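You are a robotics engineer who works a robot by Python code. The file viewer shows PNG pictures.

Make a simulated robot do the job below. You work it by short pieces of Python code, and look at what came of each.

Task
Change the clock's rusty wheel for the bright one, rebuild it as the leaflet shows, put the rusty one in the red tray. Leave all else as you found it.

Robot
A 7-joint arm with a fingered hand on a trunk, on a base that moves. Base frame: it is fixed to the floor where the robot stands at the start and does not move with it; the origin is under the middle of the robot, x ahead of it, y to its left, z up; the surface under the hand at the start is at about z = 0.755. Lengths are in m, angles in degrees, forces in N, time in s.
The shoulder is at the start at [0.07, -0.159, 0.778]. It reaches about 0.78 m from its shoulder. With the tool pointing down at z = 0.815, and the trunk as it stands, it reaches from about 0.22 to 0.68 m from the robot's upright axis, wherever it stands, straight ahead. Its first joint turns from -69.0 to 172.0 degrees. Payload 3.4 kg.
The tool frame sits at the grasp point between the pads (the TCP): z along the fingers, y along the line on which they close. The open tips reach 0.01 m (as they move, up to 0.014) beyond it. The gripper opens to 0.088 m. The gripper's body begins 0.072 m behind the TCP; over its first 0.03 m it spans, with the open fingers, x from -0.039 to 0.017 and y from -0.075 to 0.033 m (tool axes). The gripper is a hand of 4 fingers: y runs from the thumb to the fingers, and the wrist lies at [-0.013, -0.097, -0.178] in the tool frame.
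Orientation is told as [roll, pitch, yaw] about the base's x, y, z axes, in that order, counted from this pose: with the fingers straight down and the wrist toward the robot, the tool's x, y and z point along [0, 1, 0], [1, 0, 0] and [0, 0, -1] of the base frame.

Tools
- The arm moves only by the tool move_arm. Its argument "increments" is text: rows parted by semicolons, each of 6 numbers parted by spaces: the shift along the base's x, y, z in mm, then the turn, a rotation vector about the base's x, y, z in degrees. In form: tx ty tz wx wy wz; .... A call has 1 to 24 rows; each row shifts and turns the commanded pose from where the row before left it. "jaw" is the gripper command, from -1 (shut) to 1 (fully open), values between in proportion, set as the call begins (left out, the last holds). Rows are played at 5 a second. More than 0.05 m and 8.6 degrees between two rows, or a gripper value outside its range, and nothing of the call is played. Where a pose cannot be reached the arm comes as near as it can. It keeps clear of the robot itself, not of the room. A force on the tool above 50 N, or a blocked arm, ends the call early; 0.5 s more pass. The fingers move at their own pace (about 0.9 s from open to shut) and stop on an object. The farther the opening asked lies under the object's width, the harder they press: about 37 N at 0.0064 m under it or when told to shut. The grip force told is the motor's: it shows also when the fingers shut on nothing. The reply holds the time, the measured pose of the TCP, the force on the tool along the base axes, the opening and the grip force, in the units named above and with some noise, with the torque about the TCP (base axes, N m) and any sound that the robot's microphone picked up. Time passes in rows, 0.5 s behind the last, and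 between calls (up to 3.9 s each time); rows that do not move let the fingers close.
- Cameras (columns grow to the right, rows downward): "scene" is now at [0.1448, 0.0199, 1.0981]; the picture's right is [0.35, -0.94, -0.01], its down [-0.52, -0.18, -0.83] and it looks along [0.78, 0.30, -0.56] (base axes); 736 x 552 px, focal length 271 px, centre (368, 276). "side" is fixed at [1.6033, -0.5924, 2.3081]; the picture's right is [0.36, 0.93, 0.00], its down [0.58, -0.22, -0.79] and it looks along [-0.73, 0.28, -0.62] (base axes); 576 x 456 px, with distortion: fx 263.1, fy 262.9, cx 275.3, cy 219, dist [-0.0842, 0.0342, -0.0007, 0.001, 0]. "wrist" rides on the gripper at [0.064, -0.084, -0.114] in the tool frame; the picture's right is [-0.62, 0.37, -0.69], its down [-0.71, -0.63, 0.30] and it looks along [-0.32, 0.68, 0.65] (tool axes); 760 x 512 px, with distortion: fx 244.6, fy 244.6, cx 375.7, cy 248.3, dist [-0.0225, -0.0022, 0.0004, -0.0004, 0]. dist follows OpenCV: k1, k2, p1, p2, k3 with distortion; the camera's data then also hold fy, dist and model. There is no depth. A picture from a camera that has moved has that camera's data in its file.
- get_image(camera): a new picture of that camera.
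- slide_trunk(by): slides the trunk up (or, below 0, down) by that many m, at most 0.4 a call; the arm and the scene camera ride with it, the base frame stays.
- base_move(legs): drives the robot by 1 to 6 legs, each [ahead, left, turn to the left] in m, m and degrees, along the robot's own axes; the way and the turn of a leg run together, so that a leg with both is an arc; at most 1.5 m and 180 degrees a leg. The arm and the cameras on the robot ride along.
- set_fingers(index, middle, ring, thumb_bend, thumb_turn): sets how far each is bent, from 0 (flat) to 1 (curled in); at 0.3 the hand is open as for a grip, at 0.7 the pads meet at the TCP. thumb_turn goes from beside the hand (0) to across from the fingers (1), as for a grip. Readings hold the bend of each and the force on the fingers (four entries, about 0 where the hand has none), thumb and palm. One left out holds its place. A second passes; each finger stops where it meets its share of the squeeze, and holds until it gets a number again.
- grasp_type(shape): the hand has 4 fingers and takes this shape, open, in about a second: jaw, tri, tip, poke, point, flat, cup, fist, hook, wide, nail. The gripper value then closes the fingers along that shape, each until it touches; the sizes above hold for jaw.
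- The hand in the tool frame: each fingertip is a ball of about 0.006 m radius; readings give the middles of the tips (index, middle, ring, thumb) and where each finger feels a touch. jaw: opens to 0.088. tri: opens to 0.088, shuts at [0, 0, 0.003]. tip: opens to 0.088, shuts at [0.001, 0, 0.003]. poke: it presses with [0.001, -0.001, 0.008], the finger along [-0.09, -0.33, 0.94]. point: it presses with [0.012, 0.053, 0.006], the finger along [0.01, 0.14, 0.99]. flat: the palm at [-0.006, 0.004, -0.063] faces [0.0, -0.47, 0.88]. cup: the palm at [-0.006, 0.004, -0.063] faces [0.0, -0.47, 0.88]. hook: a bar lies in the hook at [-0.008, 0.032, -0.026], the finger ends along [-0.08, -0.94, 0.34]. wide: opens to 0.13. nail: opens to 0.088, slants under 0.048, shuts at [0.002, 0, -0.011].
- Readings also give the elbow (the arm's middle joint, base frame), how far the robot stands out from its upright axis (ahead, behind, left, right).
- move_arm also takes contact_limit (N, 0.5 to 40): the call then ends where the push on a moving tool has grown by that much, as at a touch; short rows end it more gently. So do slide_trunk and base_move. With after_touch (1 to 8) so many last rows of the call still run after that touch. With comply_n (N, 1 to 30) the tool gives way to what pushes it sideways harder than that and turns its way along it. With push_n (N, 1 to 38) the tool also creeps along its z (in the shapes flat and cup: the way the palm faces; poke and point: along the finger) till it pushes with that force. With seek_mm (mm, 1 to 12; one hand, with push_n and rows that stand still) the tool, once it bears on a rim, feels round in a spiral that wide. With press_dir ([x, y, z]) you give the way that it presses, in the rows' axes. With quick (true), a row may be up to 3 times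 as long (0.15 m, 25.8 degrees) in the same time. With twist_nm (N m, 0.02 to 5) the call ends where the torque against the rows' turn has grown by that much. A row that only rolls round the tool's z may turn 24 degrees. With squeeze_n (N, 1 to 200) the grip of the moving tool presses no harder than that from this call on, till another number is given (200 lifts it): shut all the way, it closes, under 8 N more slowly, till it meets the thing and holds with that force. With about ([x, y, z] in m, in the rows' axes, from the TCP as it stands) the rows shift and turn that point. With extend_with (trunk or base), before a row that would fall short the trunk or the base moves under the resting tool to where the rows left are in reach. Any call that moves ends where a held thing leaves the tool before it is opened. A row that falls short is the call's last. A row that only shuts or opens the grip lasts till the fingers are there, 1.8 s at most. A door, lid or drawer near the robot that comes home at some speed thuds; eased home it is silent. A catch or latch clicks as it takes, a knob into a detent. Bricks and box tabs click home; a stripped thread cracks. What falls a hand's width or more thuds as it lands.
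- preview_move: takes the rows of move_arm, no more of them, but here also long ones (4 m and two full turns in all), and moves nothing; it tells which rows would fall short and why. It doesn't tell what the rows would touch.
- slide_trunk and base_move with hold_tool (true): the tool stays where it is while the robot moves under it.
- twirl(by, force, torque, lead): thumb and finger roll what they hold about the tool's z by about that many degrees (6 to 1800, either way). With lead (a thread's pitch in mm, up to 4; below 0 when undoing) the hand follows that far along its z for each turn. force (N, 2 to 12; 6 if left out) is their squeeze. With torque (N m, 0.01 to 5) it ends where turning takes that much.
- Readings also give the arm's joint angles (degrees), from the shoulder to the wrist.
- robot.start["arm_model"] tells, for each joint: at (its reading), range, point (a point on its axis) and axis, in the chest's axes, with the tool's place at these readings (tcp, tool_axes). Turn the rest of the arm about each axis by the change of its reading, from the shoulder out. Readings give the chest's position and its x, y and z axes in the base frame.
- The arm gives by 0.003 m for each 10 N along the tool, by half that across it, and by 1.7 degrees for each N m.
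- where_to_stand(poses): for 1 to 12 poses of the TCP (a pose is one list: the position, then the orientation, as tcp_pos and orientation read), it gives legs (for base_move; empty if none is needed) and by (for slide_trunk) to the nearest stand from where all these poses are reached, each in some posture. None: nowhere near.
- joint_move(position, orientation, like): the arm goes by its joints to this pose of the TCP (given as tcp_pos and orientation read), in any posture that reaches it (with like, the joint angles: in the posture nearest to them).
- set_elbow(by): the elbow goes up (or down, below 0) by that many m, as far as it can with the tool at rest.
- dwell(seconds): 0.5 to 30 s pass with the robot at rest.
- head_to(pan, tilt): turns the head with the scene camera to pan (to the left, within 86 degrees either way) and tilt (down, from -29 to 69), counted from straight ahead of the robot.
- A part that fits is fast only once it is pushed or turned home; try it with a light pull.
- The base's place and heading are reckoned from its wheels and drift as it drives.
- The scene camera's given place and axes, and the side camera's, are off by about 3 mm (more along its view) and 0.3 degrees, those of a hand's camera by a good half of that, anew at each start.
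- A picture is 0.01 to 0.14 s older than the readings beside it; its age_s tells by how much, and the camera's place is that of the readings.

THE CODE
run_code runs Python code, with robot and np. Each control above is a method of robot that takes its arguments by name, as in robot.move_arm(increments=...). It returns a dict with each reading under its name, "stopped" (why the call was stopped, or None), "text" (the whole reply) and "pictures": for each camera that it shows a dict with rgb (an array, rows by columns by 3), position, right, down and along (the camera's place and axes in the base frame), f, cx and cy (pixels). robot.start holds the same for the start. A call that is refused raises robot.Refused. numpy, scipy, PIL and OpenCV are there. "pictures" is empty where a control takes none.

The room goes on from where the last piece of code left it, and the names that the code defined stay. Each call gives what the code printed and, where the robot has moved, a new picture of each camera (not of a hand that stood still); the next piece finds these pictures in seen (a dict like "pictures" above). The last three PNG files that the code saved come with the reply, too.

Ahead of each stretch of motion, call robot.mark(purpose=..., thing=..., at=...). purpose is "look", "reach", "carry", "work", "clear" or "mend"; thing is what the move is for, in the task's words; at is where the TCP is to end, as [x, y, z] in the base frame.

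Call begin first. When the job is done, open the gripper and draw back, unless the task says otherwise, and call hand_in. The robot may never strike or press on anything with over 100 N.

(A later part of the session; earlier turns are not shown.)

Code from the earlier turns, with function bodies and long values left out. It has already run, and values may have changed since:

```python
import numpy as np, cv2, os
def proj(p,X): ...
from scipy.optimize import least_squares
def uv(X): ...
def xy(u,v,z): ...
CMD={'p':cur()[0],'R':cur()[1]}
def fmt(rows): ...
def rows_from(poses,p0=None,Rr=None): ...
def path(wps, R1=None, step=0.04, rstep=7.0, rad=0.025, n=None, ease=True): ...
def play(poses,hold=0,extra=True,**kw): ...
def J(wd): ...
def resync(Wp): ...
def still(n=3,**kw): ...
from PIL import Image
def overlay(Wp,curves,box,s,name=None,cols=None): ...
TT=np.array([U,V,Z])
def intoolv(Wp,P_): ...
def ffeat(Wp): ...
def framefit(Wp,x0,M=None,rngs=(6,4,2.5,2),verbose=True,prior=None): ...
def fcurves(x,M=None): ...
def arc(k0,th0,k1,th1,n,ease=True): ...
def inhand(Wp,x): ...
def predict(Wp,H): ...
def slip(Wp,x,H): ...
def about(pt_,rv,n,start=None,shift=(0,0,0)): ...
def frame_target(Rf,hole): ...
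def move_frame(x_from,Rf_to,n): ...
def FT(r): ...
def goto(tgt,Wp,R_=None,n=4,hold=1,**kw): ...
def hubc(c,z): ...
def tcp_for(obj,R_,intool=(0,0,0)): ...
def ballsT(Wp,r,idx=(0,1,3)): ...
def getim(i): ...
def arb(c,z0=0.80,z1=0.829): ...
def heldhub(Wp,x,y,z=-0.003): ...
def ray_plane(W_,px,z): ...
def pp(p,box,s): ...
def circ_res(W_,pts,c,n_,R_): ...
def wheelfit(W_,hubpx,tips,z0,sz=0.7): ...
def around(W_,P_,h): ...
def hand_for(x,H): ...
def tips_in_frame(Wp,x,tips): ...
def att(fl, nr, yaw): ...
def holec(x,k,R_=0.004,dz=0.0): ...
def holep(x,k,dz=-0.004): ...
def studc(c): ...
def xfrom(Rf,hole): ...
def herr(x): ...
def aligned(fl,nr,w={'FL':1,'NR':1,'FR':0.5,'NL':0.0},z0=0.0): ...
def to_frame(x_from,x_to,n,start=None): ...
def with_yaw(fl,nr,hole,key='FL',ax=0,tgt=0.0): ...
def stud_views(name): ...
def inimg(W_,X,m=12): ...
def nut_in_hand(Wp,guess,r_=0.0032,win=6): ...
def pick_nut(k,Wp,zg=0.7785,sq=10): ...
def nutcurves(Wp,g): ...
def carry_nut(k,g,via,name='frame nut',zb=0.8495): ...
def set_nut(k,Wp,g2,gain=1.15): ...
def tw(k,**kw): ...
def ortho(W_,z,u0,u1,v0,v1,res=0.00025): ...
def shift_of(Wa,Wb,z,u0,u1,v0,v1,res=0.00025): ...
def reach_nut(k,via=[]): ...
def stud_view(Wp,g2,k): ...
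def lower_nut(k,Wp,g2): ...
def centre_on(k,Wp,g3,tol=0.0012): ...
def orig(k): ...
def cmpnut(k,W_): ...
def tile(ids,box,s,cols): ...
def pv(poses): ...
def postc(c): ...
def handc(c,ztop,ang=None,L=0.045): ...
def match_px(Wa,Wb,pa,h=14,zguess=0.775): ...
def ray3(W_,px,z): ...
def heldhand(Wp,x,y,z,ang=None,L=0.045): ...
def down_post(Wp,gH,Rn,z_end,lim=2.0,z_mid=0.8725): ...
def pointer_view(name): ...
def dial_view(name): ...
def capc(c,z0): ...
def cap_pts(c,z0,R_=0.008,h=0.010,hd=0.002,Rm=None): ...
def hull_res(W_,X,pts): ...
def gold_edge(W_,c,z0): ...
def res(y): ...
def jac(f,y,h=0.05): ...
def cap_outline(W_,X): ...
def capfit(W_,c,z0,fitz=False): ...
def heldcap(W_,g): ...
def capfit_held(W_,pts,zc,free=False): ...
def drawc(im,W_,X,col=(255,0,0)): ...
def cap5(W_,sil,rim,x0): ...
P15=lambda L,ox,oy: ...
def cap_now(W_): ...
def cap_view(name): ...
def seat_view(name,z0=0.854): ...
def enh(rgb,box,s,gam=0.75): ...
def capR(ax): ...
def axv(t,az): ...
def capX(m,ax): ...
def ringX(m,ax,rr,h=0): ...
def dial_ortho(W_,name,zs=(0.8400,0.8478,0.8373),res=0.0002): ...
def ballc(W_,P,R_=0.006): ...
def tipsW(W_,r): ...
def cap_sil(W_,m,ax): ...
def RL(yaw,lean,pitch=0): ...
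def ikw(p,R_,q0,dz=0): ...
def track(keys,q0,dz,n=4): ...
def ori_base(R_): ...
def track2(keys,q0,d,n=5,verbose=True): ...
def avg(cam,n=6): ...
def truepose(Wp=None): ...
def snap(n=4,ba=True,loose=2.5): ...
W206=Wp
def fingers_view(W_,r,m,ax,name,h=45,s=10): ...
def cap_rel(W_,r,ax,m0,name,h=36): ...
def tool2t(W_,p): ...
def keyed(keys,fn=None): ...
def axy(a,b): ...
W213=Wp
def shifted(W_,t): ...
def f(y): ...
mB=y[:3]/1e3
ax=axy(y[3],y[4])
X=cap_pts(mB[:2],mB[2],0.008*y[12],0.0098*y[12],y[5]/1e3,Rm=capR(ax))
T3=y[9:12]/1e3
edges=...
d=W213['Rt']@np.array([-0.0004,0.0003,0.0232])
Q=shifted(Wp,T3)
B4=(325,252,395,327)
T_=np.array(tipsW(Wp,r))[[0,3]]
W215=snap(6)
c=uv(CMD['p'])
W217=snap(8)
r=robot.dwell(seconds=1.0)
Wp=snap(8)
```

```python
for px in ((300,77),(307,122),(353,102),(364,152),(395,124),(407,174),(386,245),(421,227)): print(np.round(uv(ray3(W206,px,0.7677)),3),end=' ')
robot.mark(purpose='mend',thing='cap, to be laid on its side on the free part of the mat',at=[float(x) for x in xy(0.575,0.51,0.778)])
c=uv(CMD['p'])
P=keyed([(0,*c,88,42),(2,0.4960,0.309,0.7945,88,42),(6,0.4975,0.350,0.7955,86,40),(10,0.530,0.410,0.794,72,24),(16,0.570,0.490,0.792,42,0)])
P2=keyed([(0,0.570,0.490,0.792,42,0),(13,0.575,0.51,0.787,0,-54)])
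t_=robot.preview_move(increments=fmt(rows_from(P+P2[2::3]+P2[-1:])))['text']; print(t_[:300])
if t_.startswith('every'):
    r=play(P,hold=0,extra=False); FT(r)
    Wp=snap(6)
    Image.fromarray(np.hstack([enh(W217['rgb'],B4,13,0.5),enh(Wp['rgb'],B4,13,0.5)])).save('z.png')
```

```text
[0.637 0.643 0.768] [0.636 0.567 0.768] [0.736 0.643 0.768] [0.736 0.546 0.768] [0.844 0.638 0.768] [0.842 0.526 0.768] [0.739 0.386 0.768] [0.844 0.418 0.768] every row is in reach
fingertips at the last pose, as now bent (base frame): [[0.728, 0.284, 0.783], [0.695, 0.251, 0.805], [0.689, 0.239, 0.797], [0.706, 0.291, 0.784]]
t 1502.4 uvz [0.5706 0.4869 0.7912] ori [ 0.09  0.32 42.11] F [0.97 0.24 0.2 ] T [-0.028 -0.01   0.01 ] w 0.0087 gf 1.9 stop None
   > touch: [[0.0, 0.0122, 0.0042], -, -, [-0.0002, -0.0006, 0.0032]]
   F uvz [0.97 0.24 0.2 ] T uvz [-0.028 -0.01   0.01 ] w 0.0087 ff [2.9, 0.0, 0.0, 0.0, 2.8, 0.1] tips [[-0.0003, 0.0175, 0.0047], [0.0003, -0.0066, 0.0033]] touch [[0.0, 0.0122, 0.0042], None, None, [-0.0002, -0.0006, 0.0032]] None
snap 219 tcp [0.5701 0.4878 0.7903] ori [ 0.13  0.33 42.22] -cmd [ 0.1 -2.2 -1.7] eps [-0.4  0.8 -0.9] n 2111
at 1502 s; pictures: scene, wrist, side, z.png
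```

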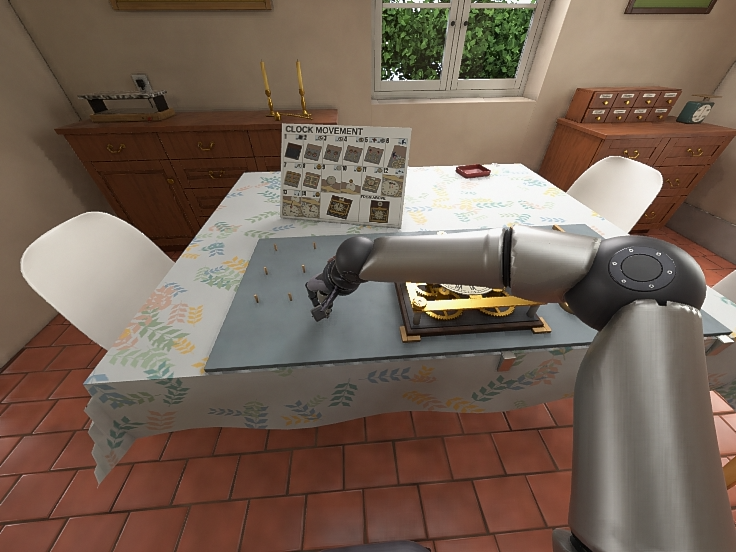

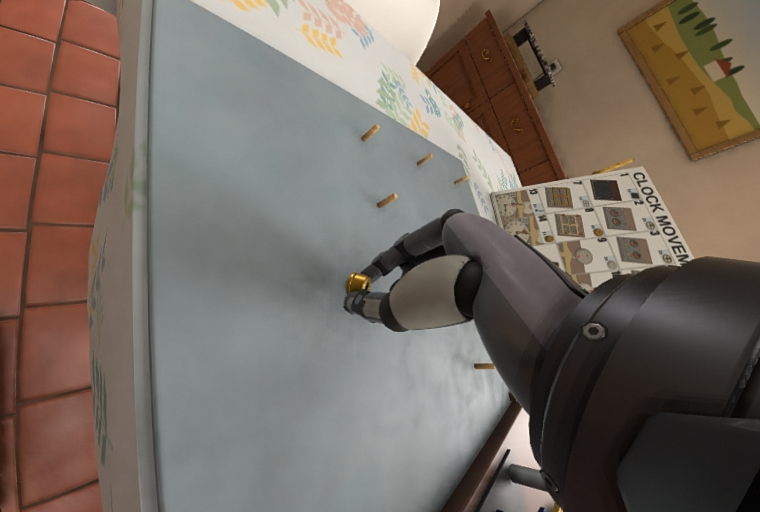

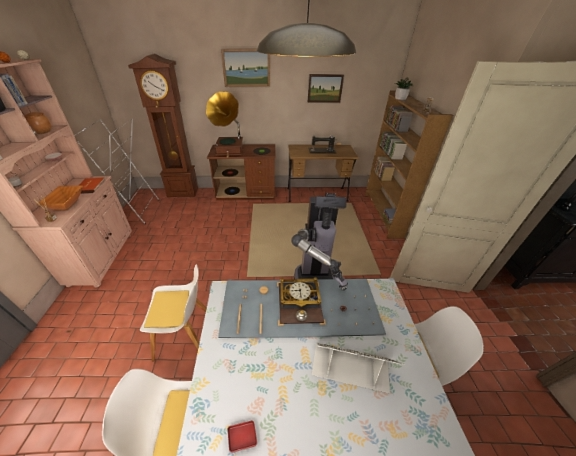

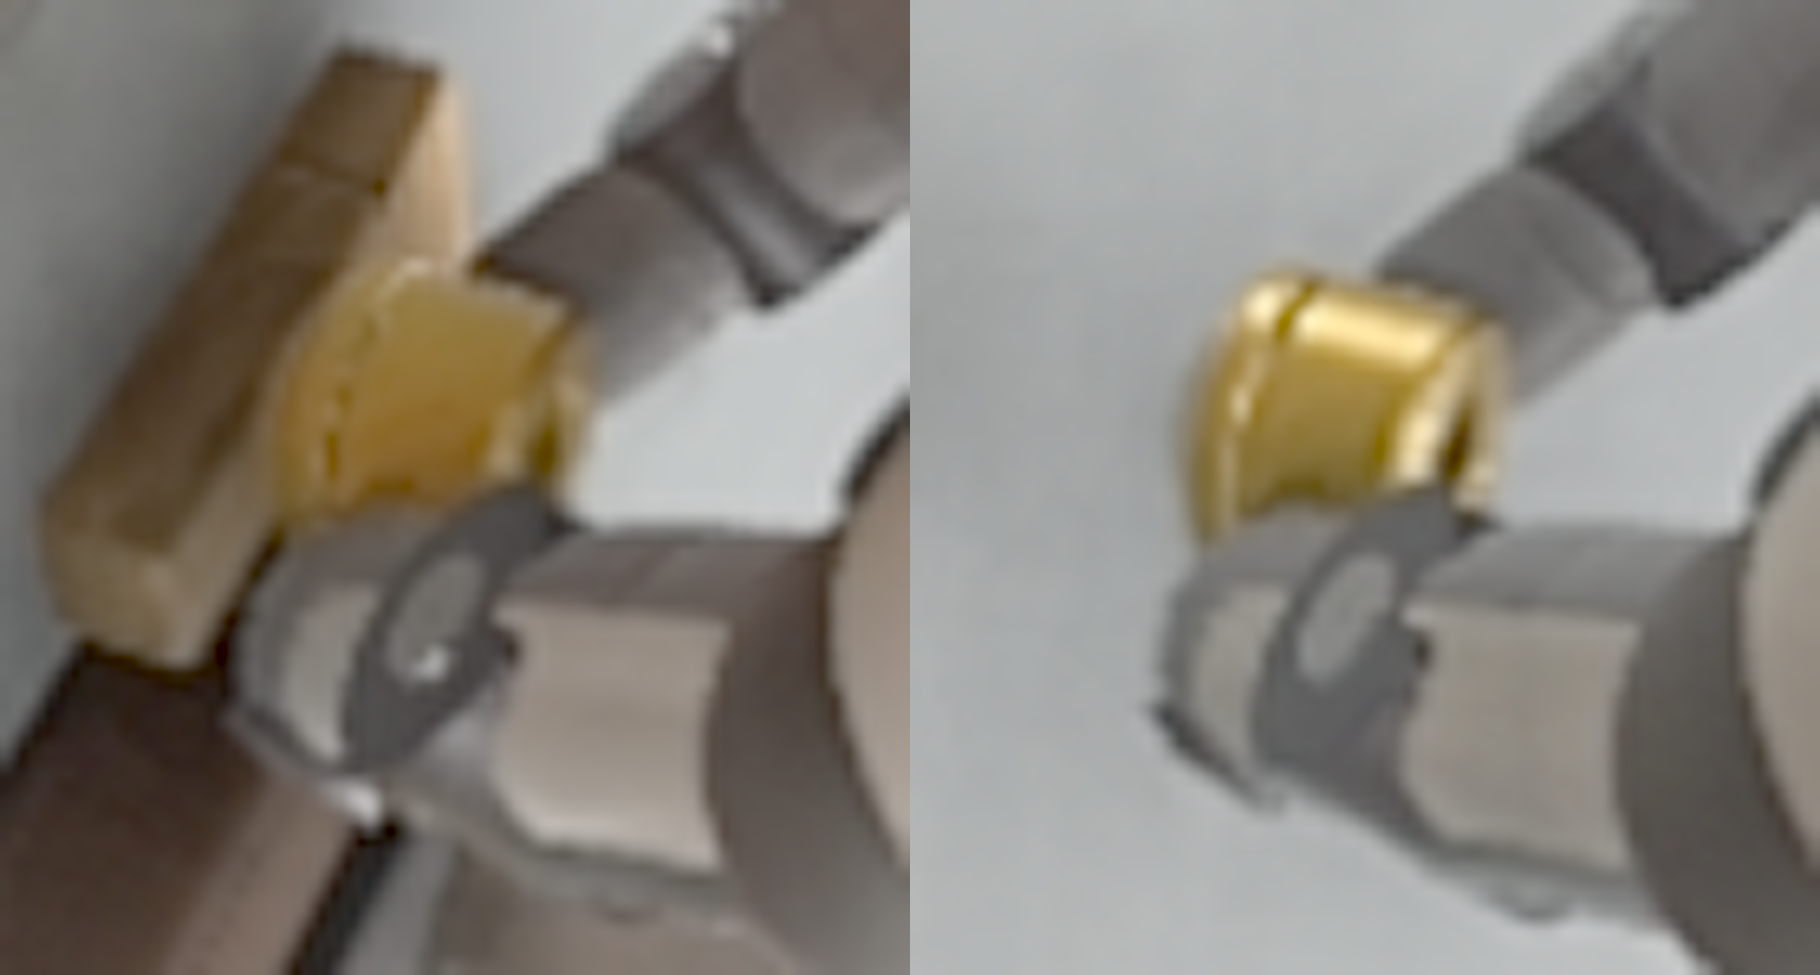

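```python
o9=np.array([910,0])
sl9=pp(np.array([(1195,540),(1180,480),(1188,390),(1225,315),(1265,272),(1310,268),(1390,285),(1465,300),(1497,325),(1510,380),(1503,450),(1490,500)])-o9,B4,13)
bo9=pp(np.array([(1455,460)])-o9,B4,13); rm9=pp(np.array([(1378,450),(1400,385),(1440,325)])-o9,B4,13)
def atool(a,b_): v_=np.array([np.sin(np.radians(a)),np.sin(np.radians(b_)),-np.cos(np.radians(a))]); return v_/np.linalg.norm(v_)
def f(y):
    at=atool(y[3],y[4]); mt=y[:3]/1e3; a3=TT@Wp['Rt']@at; m3=tool2t(Wp,mt); X=cap_pts(m3[:2],m3[2],0.0082,0.010,0.004,Rm=capR(a3))
    return np.r_[hull_res(Wp,X,sl9),(proj(Wp,xy(*(m3+a3*0.0006)))-bo9).ravel()*0.5,0.5*hull_res(Wp,ringX(m3,a3,0.0082),rm9),(mt[1]-at[1]*0.004-0.0066)*1e3,y[4]*0.05]
o=least_squares(f,[-1,6.6,0,-35,0],jac=lambda y:jac(f,y)); print(np.round(o.x,2),np.round(o.fun,1))
at=atool(*o.x[3:5]); mt=o.x[:3]/1e3; print('4 mm in',(mt-at*0.004)*1000)
lean=float(np.clip(-90-o.x[3],-56,-48)); print(lean)
c=uv(CMD['p'])
P=keyed([(0,*c,42,0),(13,0.575,0.51,0.787,0,lean)])
t_=robot.preview_move(increments=fmt(rows_from(P)))['text']; print(t_[:200])
if t_.startswith('every'):
    r=play(P,hold=1,extra=True); FT(r)
    Wp=snap(6); a3=TT@Wp['Rt']@at; m3=tool2t(Wp,mt); print(a3,m3)
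    b,bs,S2=cap_rel(Wp,r,a3,m3,'z.png')
```

```text
[ -0.86   6.48   1.42 -34.28  -0.57] [ 0.4 -0.1 -0.3  0.   0.8 -0.2 -0.2 -0.1 -0.1  0.2  0.1  0.  -0.1  0.1  0.  -0.  -0.2 -0.1 -0. ]
4 mm in [1.3932 6.5158 4.7273]
-55.724456293615994
every row is in reach
fingertips at the last pose, as now bent (base frame): [[0.728, 0.284, 0.783], [0.695, 0.251, 0.804], [0.689, 0.239, 0.796], [0.706, 0.291, 0.784]]
t 1506.0 uvz [0.5752 0.5092 0.7861] ori [55.76 -0.06  0.34] F [-0.73  0.27 -0.2 ] T [0.009 0.003 0.03 ] w 0.0087 gf 2.1 stop None
   cmd [0.575 0.51  0.787] tips [[-0.0007, 0.0167, 0.0031], [-0.0077, -0.0031, -0.0428], [-0.0211, -0.0048, -0.05], [0.0003, -0.0066, 0.0033]] ff [2.6, 0.0, 0.1, 0.0, 2.6, 0.0] q [140.3, 8.1, 20.8, 112.2, -48.1, 27.5, 77.2]
   > touch: [[0.0002, 0.0115, 0.0036], -, -, [-0.0004, -0.0019, 0.0033]]
   F uvz [-0.73  0.27 -0.2 ] T uvz [0.009 0.003 0.03 ] w 0.0087 ff [2.6, 0.0, 0.1, 0.0, 2.6, 0.0] tips [[-0.0007, 0.0167, 0.0031], [0.0003, -0.0066, 0.0033]] touch [[0.0002, 0.0115, 0.0036], None, None, [-0.0004, -0.0019, 0.0033]] None
snap 220 tcp [0.5746 0.5087 0.7849] ori [55.65 -0.03  0.21] -cmd [-0.4 -1.3 -2.1] eps [-0.6 -0.5 -1.2] n 1173
[-0.0063 -1.      0.0013] [0.5811 0.5094 0.7834]
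at 1506 s; pictures: scene, wrist, side, z.png
```

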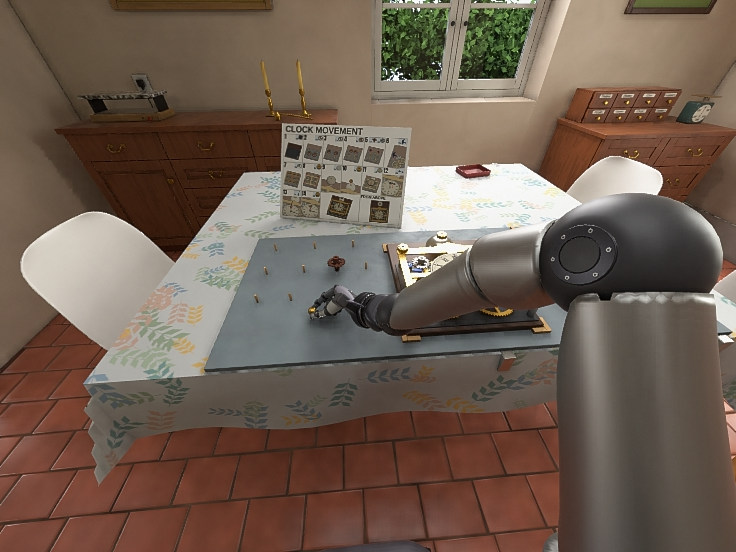

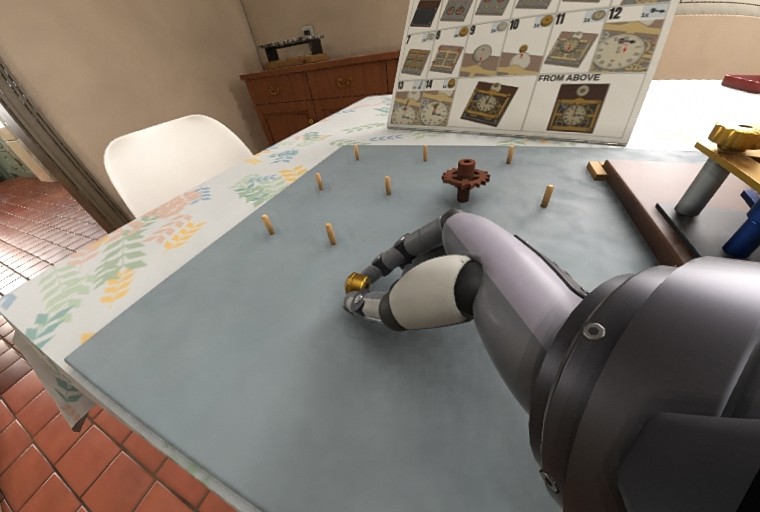

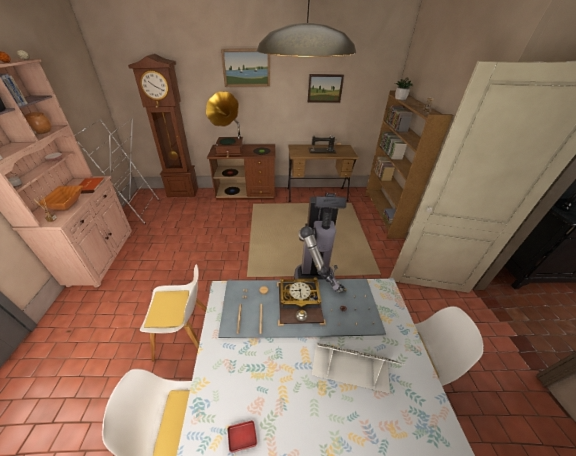

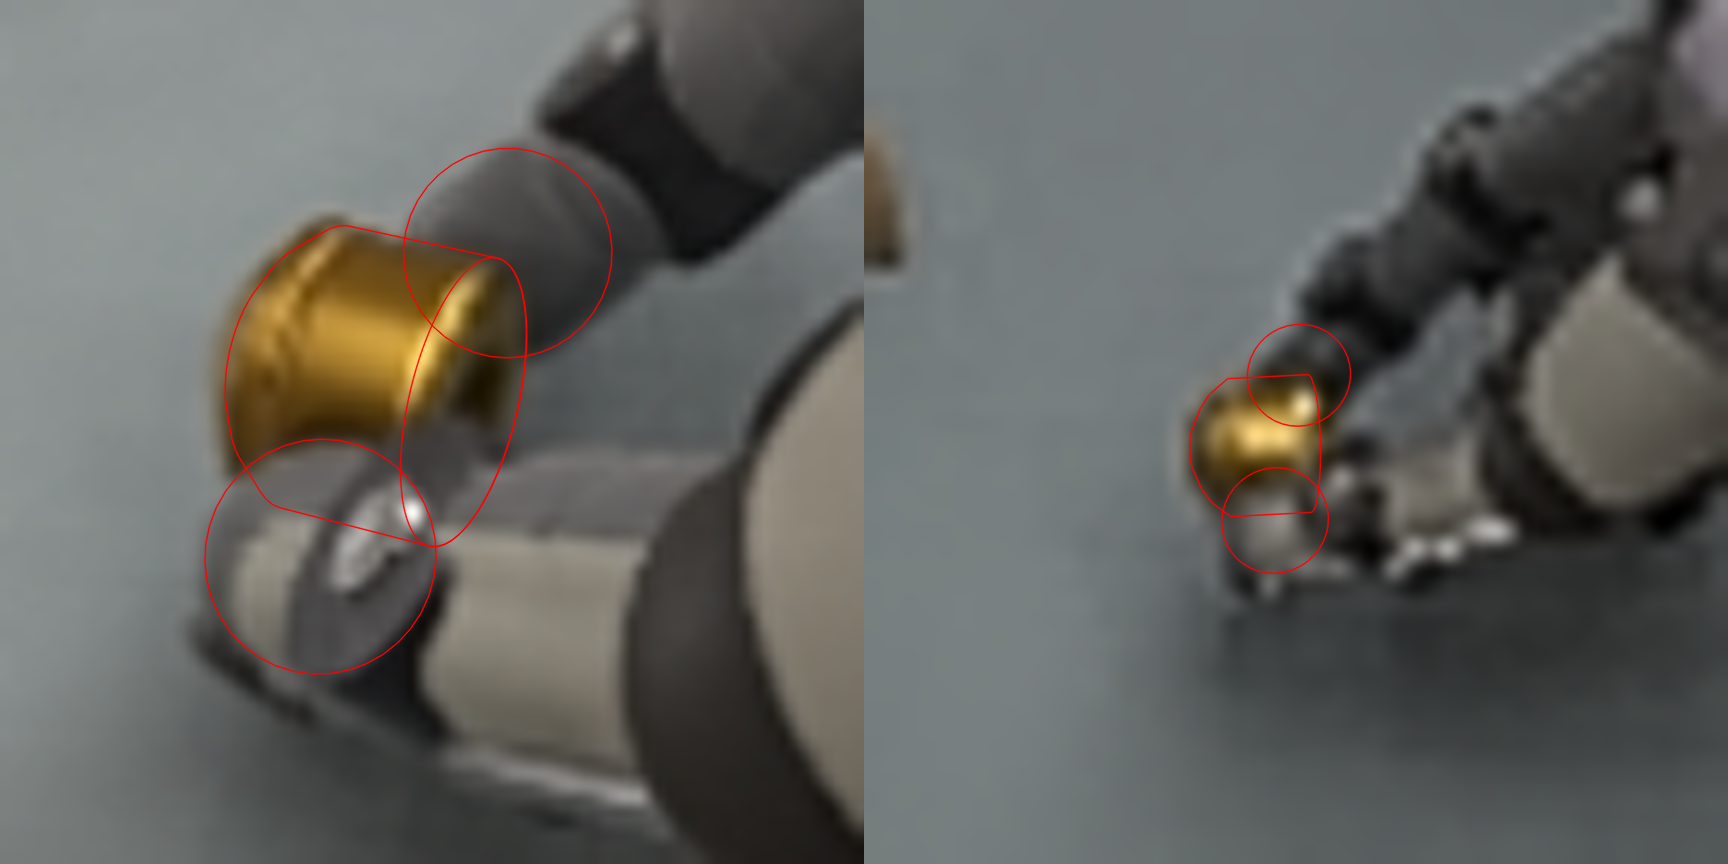

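```python
c=uv(CMD['p'])
r=play(path([tuple(c+[0,0,-0.0072])],n=5),hold=2,extra=False,contact_limit=1.5); FT(r)
Wp=snap(6); a3=TT@Wp['Rt']@at; m3=tool2t(Wp,mt); print(a3,m3)
b,bs,S2=cap_rel(Wp,r,a3,m3,'z.png')
```

```text
t 1507.6 uvz [0.5742 0.509  0.7802] ori [55.76 -0.07  0.3 ] F [ 0.09  0.35 -0.3 ] T [ 0.018  0.038 -0.02 ] w 0.0087 gf 1.9 stop None
   > mean force: [0.15, 0.0, 0.02]
   > touch: [[-0.0003, 0.012, 0.0038], -, -, [-0.0004, -0.0023, 0.0034]]
   F uvz [0.14 0.05 0.02] T uvz [ 0.018  0.038 -0.02 ] w 0.0087 ff [2.6, 0.0, 0.0, 0.0, 2.6, 0.0] tips [[-0.0007, 0.0167, 0.0031], [0.0003, -0.0066, 0.0033]] touch [[-0.0003, 0.012, 0.0038], None, None, [-0.0004, -0.0023, 0.0034]] None
snap 221 tcp [0.5744 0.5089 0.7788] ori [55.65 -0.01  0.23] -cmd [-0.6 -1.1 -1. ] eps [ 0.2 -0.  -1.4] n 1671
[-0.0058 -1.      0.0012] [0.5808 0.5096 0.7773]
at 1508 s; pictures: scene, wrist, side, z.png
```

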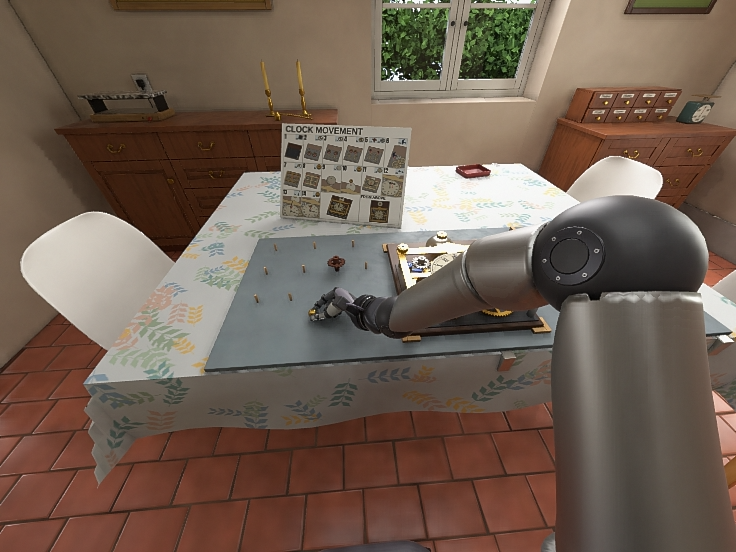

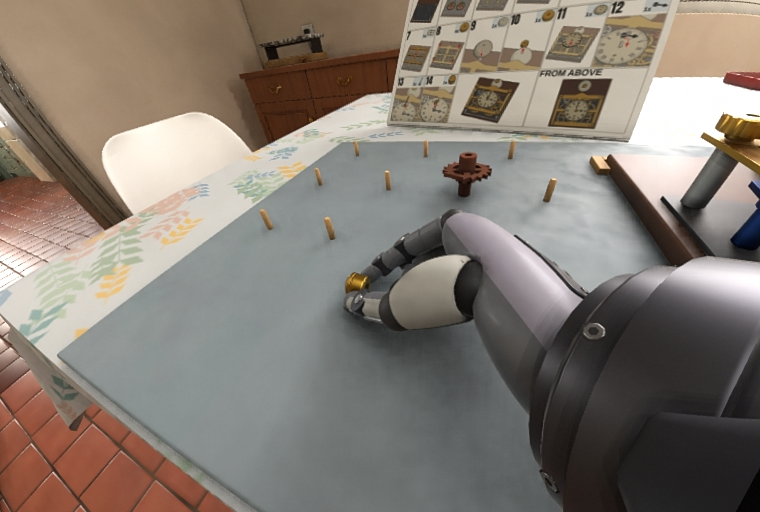

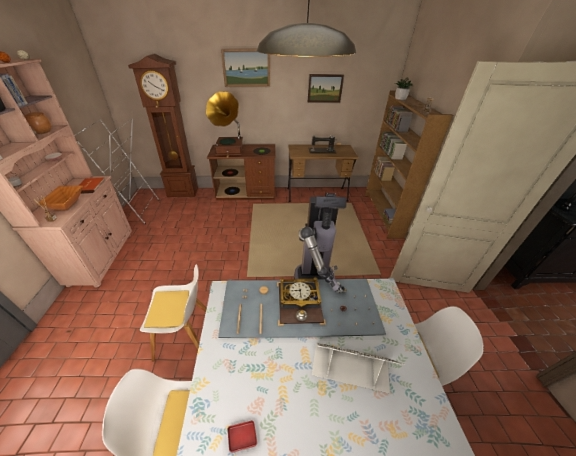

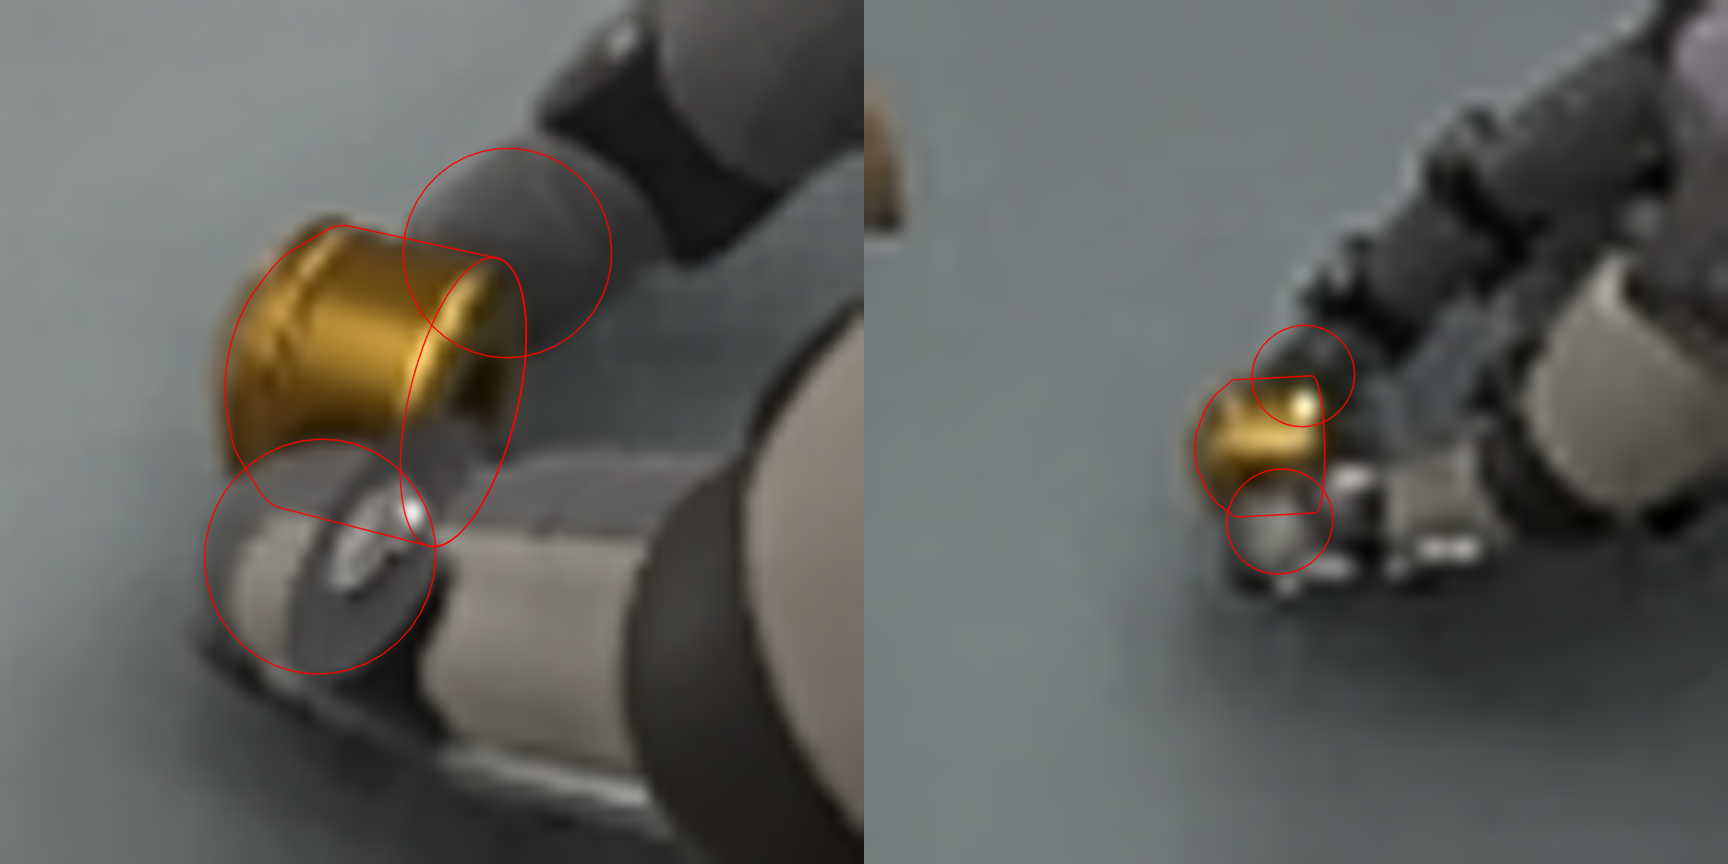

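```python
c=uv(CMD['p'])
r=play(path([tuple(c+[0,0,-0.002])],n=2),hold=1,extra=False,contact_limit=1.5); FT(r)
r=still(3,extra=False,jaw=J(0.019)); FT(r)
Wp=snap(6); a3=TT@Wp['Rt']@at; m3=tool2t(Wp,mt); print(a3,m3)
b,bs,S2=cap_rel(Wp,r,a3,m3,'z.png')
```

```text
t 1509.1 uvz [0.5761 0.5074 0.7774] ori [55.52 -0.14  0.21] F [-0.77  0.36  1.8 ] T [-0.087 -0.053 -0.02 ] w 0.0103 gf 2.1 stop stopped in row 3: the force on the tool changed by as much as was asked; the commanded pose now lies on the row's line, as far along as the tool got
   > touch: [[-0.0007, 0.0121, 0.0032], -, [-0.0303, 0.0187, -0.0256], [-0.0003, -0.0019, 0.0022]]
   > stopped in row 3: the force on the tool changed by as much as was asked; the commanded pose now lies on the row's line, as far along as the tool got
   F uvz [-0.77  0.36  1.8 ] T uvz [-0.087 -0.053 -0.02 ] w 0.0103 ff [2.6, 0.0, 2.2, 0.1, 2.7, 0.1] tips [[-0.0007, 0.0167, 0.0031], [-0.0008, -0.0061, 0.0018]] touch [[-0.0007, 0.0121, 0.0032], None, [-0.0303, 0.0187, -0.0256], [-0.0003, -0.0019, 0.0022]] stopped in row 3: the force on the tool changed by as much as was asked; the commanded pose now lies on the row's line, as far along as the tool got
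t 1510.4 uvz [0.5761 0.5074 0.7774] ori [55.52 -0.14  0.22] F [-0.67  0.4   2.6 ] T [-0.06  -0.011 -0.01 ] w 0.0134 gf 0.0 stop None
   > mean force: [0.05, 0.65, 2.21]
   > touch: [-, -, [-0.0297, 0.0192, -0.0257], -]
   F uvz [-0.17  0.63  2.21] T uvz [-0.06  -0.011 -0.01 ] w 0.0134 ff [0.1, 0.1, 2.2, 0.0, 0.1, 0.0] tips [[-0.0005, 0.0172, 0.004], [-0.0012, -0.0096, 0.0029]] touch [None, None, [-0.0297, 0.0192, -0.0257], None] None
snap 222 tcp [0.5743 0.508  0.7766] ori [55.53 -0.11  0.25] -cmd [-1.8  0.6 -0.8] eps [-1.8  0.6 -0.8] n 2213
[-0.0056 -1.      0.0034] [0.5808 0.5087 0.7751]
at 1510 s; pictures: scene, wrist, side, z.png
```

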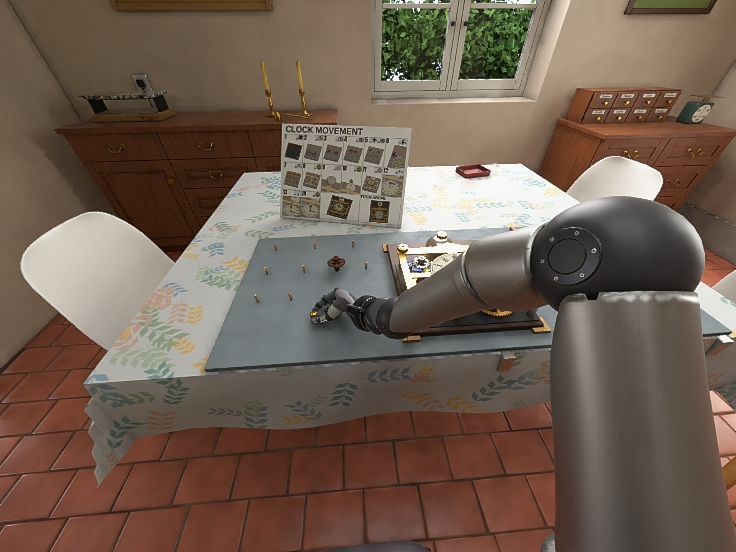

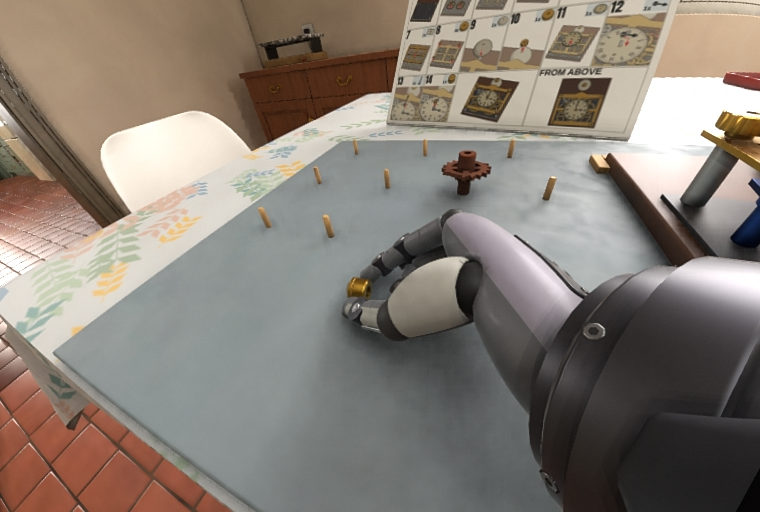

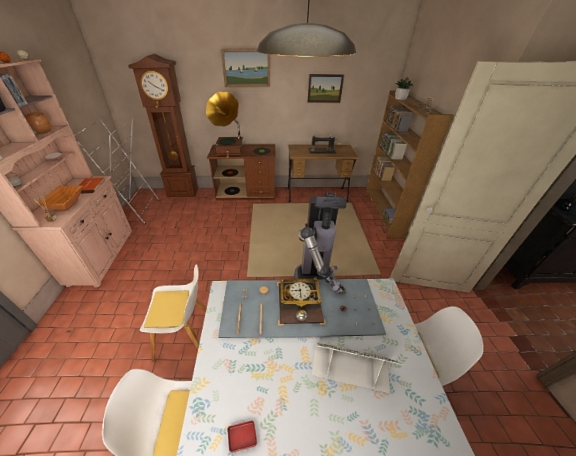

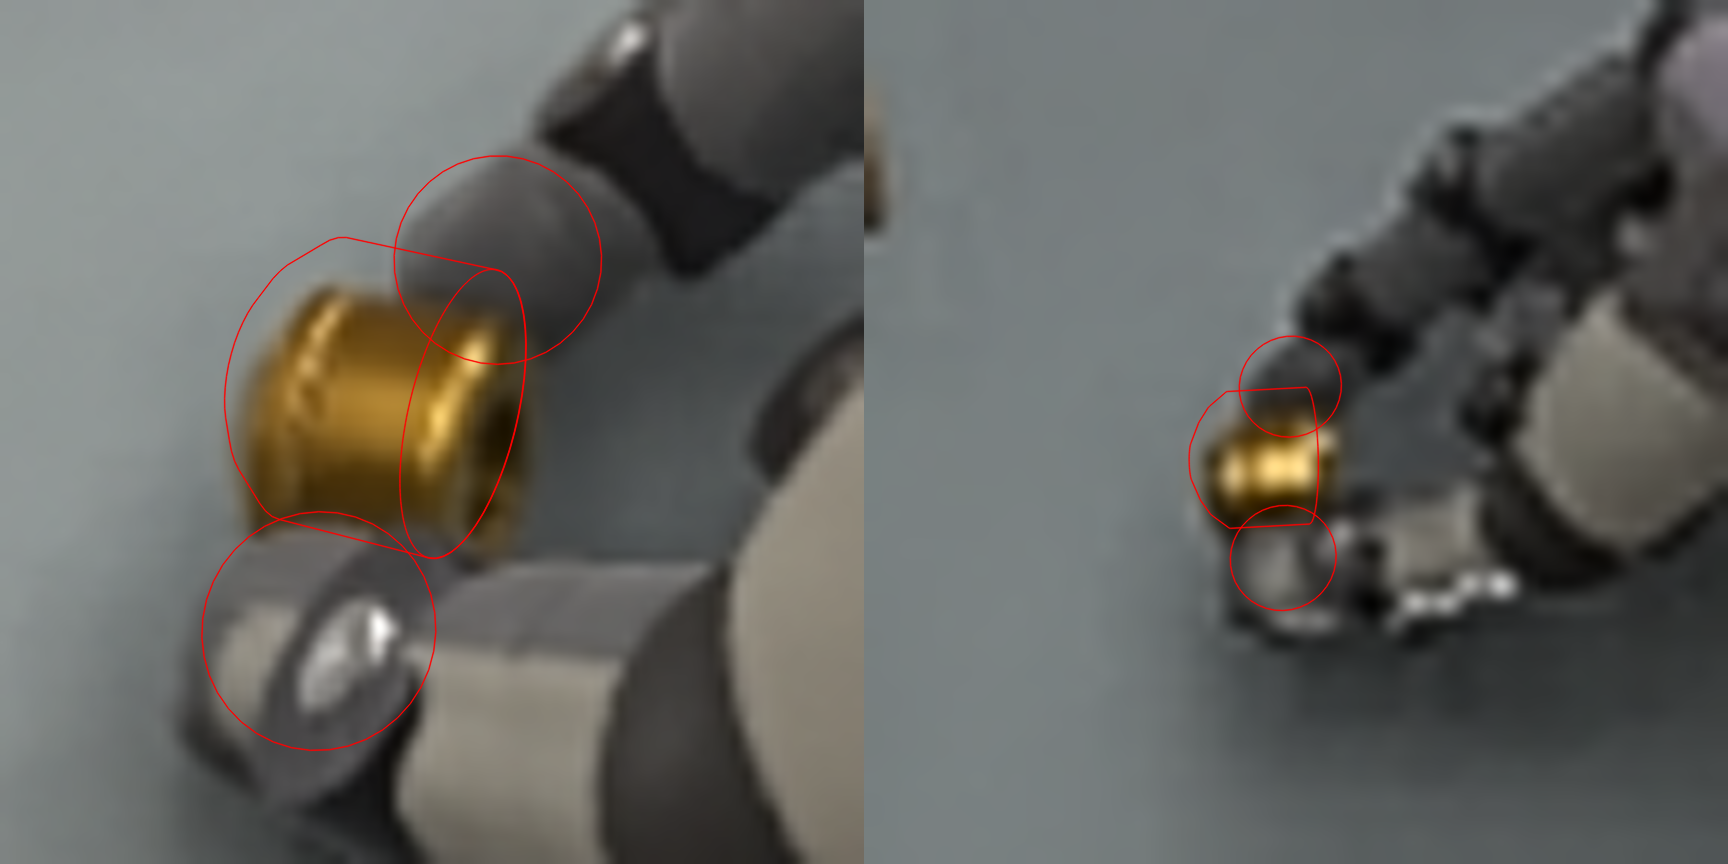

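```python
sl_=pp([(250,530),(238,470),(245,400),(280,335),(325,285),(345,288),(420,303),(495,315),(520,360),(535,440),(528,510),(500,560)],b,12); bo_=pp([(487,452)],b,12)
W222=Wp
def f(y):
    a3=axv(y[4],y[3]); mm=y[:3]/1e3; X=cap_pts(mm[:2],mm[2],0.0082,0.010,0.004,Rm=capR(a3))
    return np.r_[hull_res(Wp,X,sl_),0.5*(proj(Wp,xy(*(mm+a3*0.0006)))-bo_).ravel(),(y[2]-774.3)*1.5,(y[4]-90)*0.2]
o=least_squares(f,[578,508,774.3,-90,90],jac=lambda y:jac(f,y)); print(np.round(o.x,2),np.round(o.fun,1))
m=o.x[:3]/1e3; ax=axv(o.x[4],o.x[3]); CP=m-ax*0.0042; print(CP,intoolv(Wp,CP)*1000)
yaw2=float(np.clip(o.x[3]+90,-8,8)); RG=RL(yaw2,28); PINCH=np.array([0,0.0,0.0035])
tg=tcp_for(CP,RG,PINCH); print(tg)
resync(Wp); c=uv(CMD['p'])
robot.mark(purpose='mend',thing='cap, second pinch to stand it upright',at=[float(x) for x in xy(*tg)])
mid=tcp_for(CP+[0,0,0.006],RL(yaw2/2,-15),PINCH); end=tcp_for(CP+[0,0,0.005],RG,PINCH)
P=keyed([(0,*c,0.2,-55.6),(2,*(c+[0.0005,0,0.004]),0.3,-49),(7,*mid,yaw2/2,-15),(14,*end,yaw2,28)])
t_=robot.preview_move(increments=fmt(rows_from(P)))['text']; print(t_[:200])
if t_.startswith('every'):
    r=play(P,hold=1,extra=True,jaw=J(0.028),squeeze_n=8); FT(r)
    Wp=snap(8); print(intoolv(Wp,CP)*1000)
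    b,bs,S2=cap_rel(Wp,r,ax,m,'z.png')
```

```text
[578.64 506.77 774.26 -83.82  89.22] [-0.1 -0.3 -0.2 -0.2  0.8  0.2 -0.3 -0.5 -0.8  0.4  0.6 -0.4  0.3  0.4 -0.1 -0.2]
[0.5782 0.5109 0.7742] [-0.3597  3.8856  3.7916]
[0.5774 0.5115 0.7778]
every row is in reach
fingertips at the last pose, as now bent (base frame): [[0.731, 0.283, 0.78], [0.715, 0.303, 0.824], [0.711, 0.294, 0.836], [0.705, 0.289, 0.781]]
t 1514.3 uvz [0.577  0.5124 0.7841] ori [-27.76   0.01   6.23] F [-0.3  -0.64  0.4 ] T [-0.006 -0.013 -0.02 ] w 0.0252 gf 0.0 stop None
   cmd [0.5774 0.5115 0.7828] tips [[0.0004, 0.0203, 0.0042], [-0.0075, -0.0029, -0.04], [-0.021, -0.0062, -0.0467], [0.0003, -0.0204, 0.003]] ff [0.1, 0.0, 0.0, 0.0, 0.0, 0.1] q [136.9, -14.8, 44.2, 82.7, -75.8, -62.7, 67.6]
   F uvz [-0.3  -0.64  0.4 ] T uvz [-0.006 -0.013 -0.02 ] w 0.0252 ff [0.1, 0.0, 0.0, 0.0, 0.0, 0.1] tips [[0.0004, 0.0203, 0.0042], [0.0003, -0.0204, 0.003]] touch None None
snap 223 tcp [0.5768 0.5128 0.7837] ori [-27.7   -0.02   6.28] -cmd [-0.6  1.2  0.9] eps [-0.2  0.3 -0.4] n 141
[2.6869 1.1981 9.3368]
at 1514 s; pictures: scene, wrist, side, z.png
```

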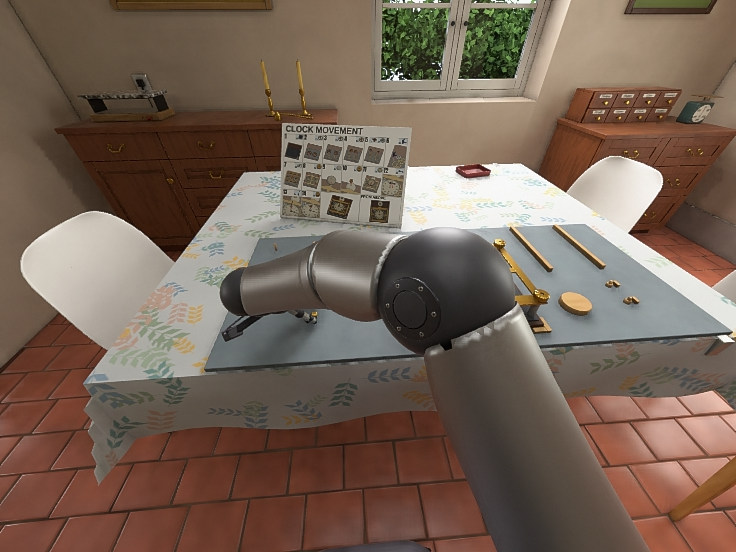

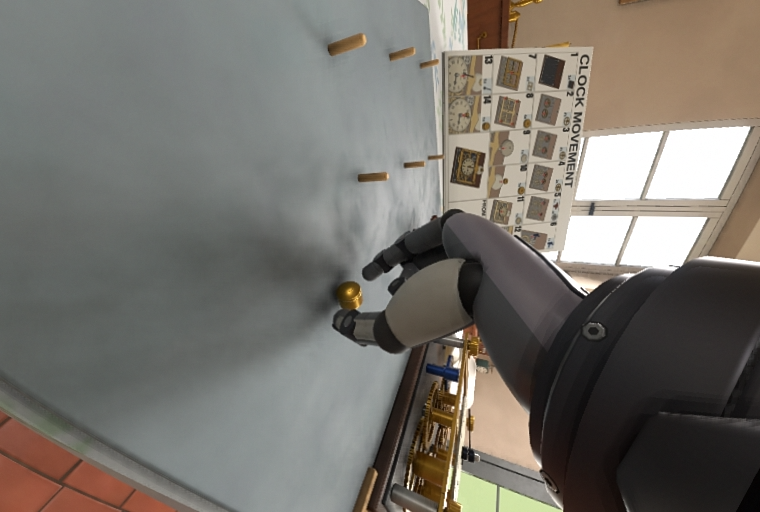

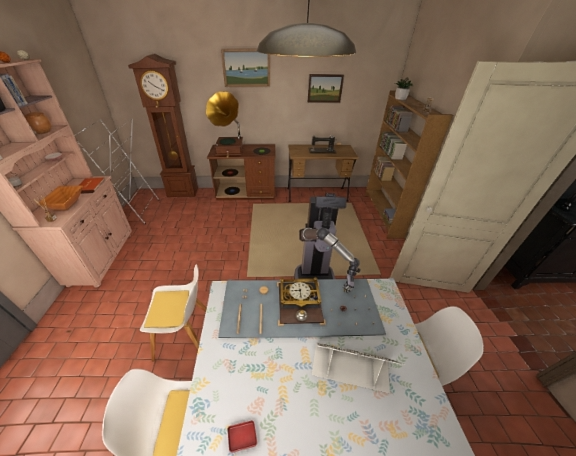

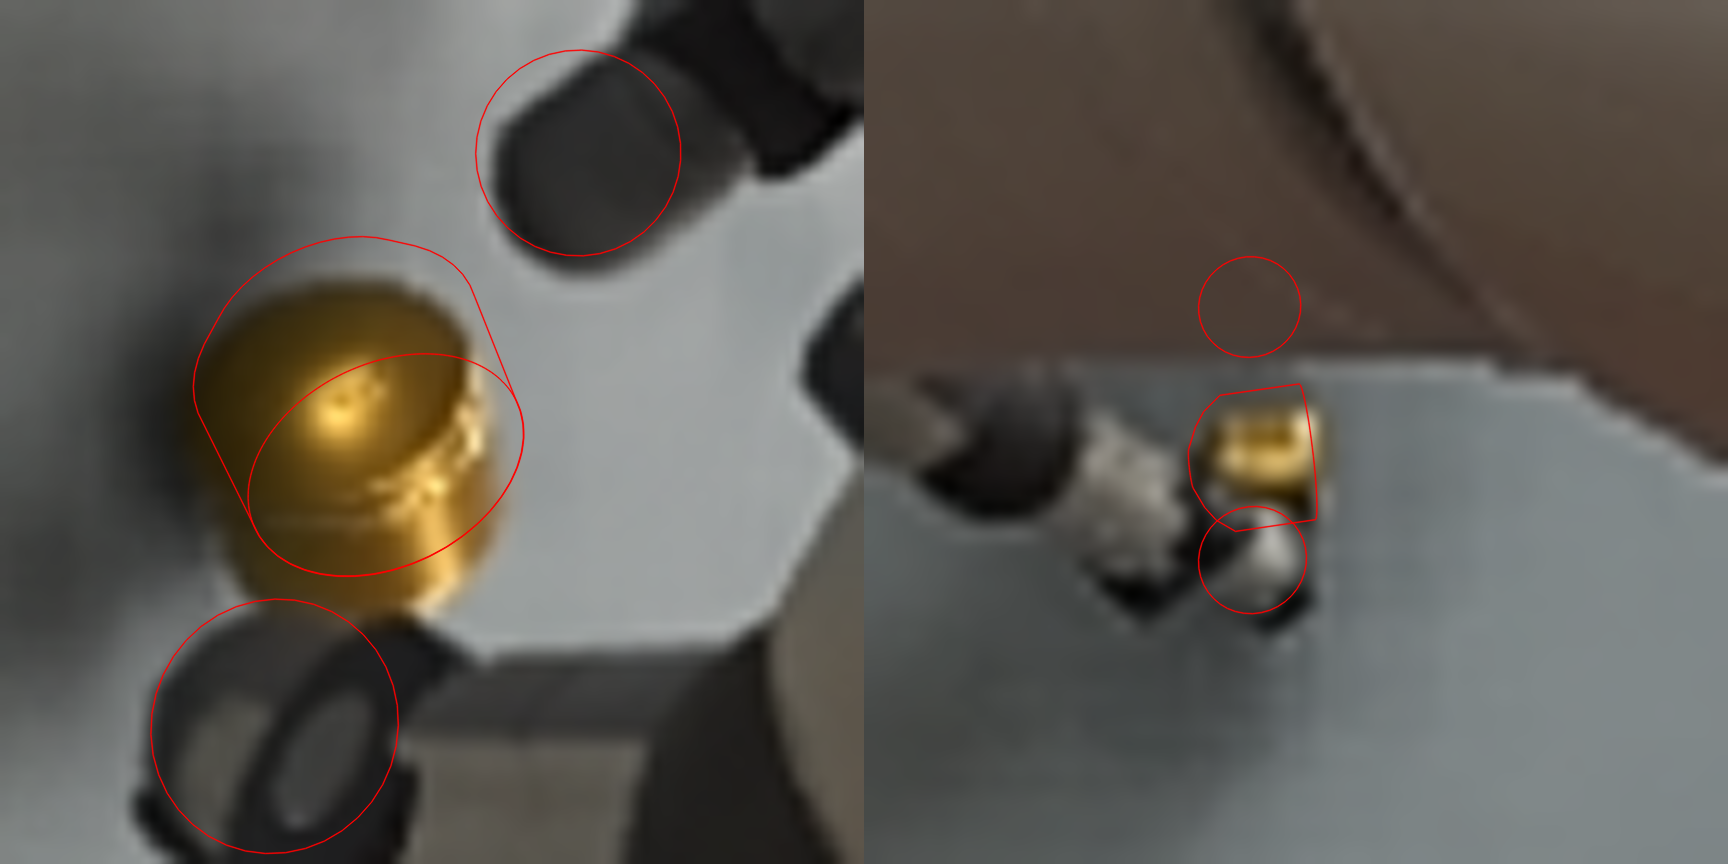

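```python
sl_=pp([(182,420),(205,350),(260,305),(350,280),(420,290),(470,335),(495,420),(503,510),(470,580),(425,615),(245,595),(205,520)],b,12)
rm_=pp([(468,380),(440,445),(380,485)],b,12)
sS=pp(np.array([(1330,440),(1328,500),(1300,402),(1240,402),(1205,445)])-[864+4,0],bs,18)
def f(y):
    a3=axv(y[4],y[3]); mm=y[:3]/1e3; X=cap_pts(mm[:2],mm[2],0.0082,0.010,0.004,Rm=capR(a3))
    return np.r_[hull_res(Wp,X,sl_),hull_res(S2,X,sS),(y[2]-774.6)*0.5,(y[4]-90)*0.2]
o=least_squares(f,[576,506,774.3,-85,90],jac=lambda y:jac(f,y)); print(np.round(o.x,2),np.round(o.fun,1)); print('sd',np.round(np.sqrt(np.diag(np.linalg.inv(o.jac.T@o.jac)))*0.4,2))
m=o.x[:3]/1e3; ax=axv(o.x[4],o.x[3]); CP=m-ax*0.0042; print(CP,intoolv(Wp,CP)*1000)
b,bs,S2=cap_rel(Wp,r,ax,m,'z.png')
```

```text
[575.86 505.42 774.32 -86.85  91.33] [-0.4  0.4  0.   0.   0.4  0.2 -0.  -0.6  0.3  0.6 -0.1  0.2  0.3  0.  -0.2  0.1  0.  -0.1  0.3]
sd [0.51 0.38 0.37 3.04 1.59]
[0.5756 0.5096 0.7744] [ 1.6521 -1.484   9.6276]
at 1514 s; pictures: z.png
```

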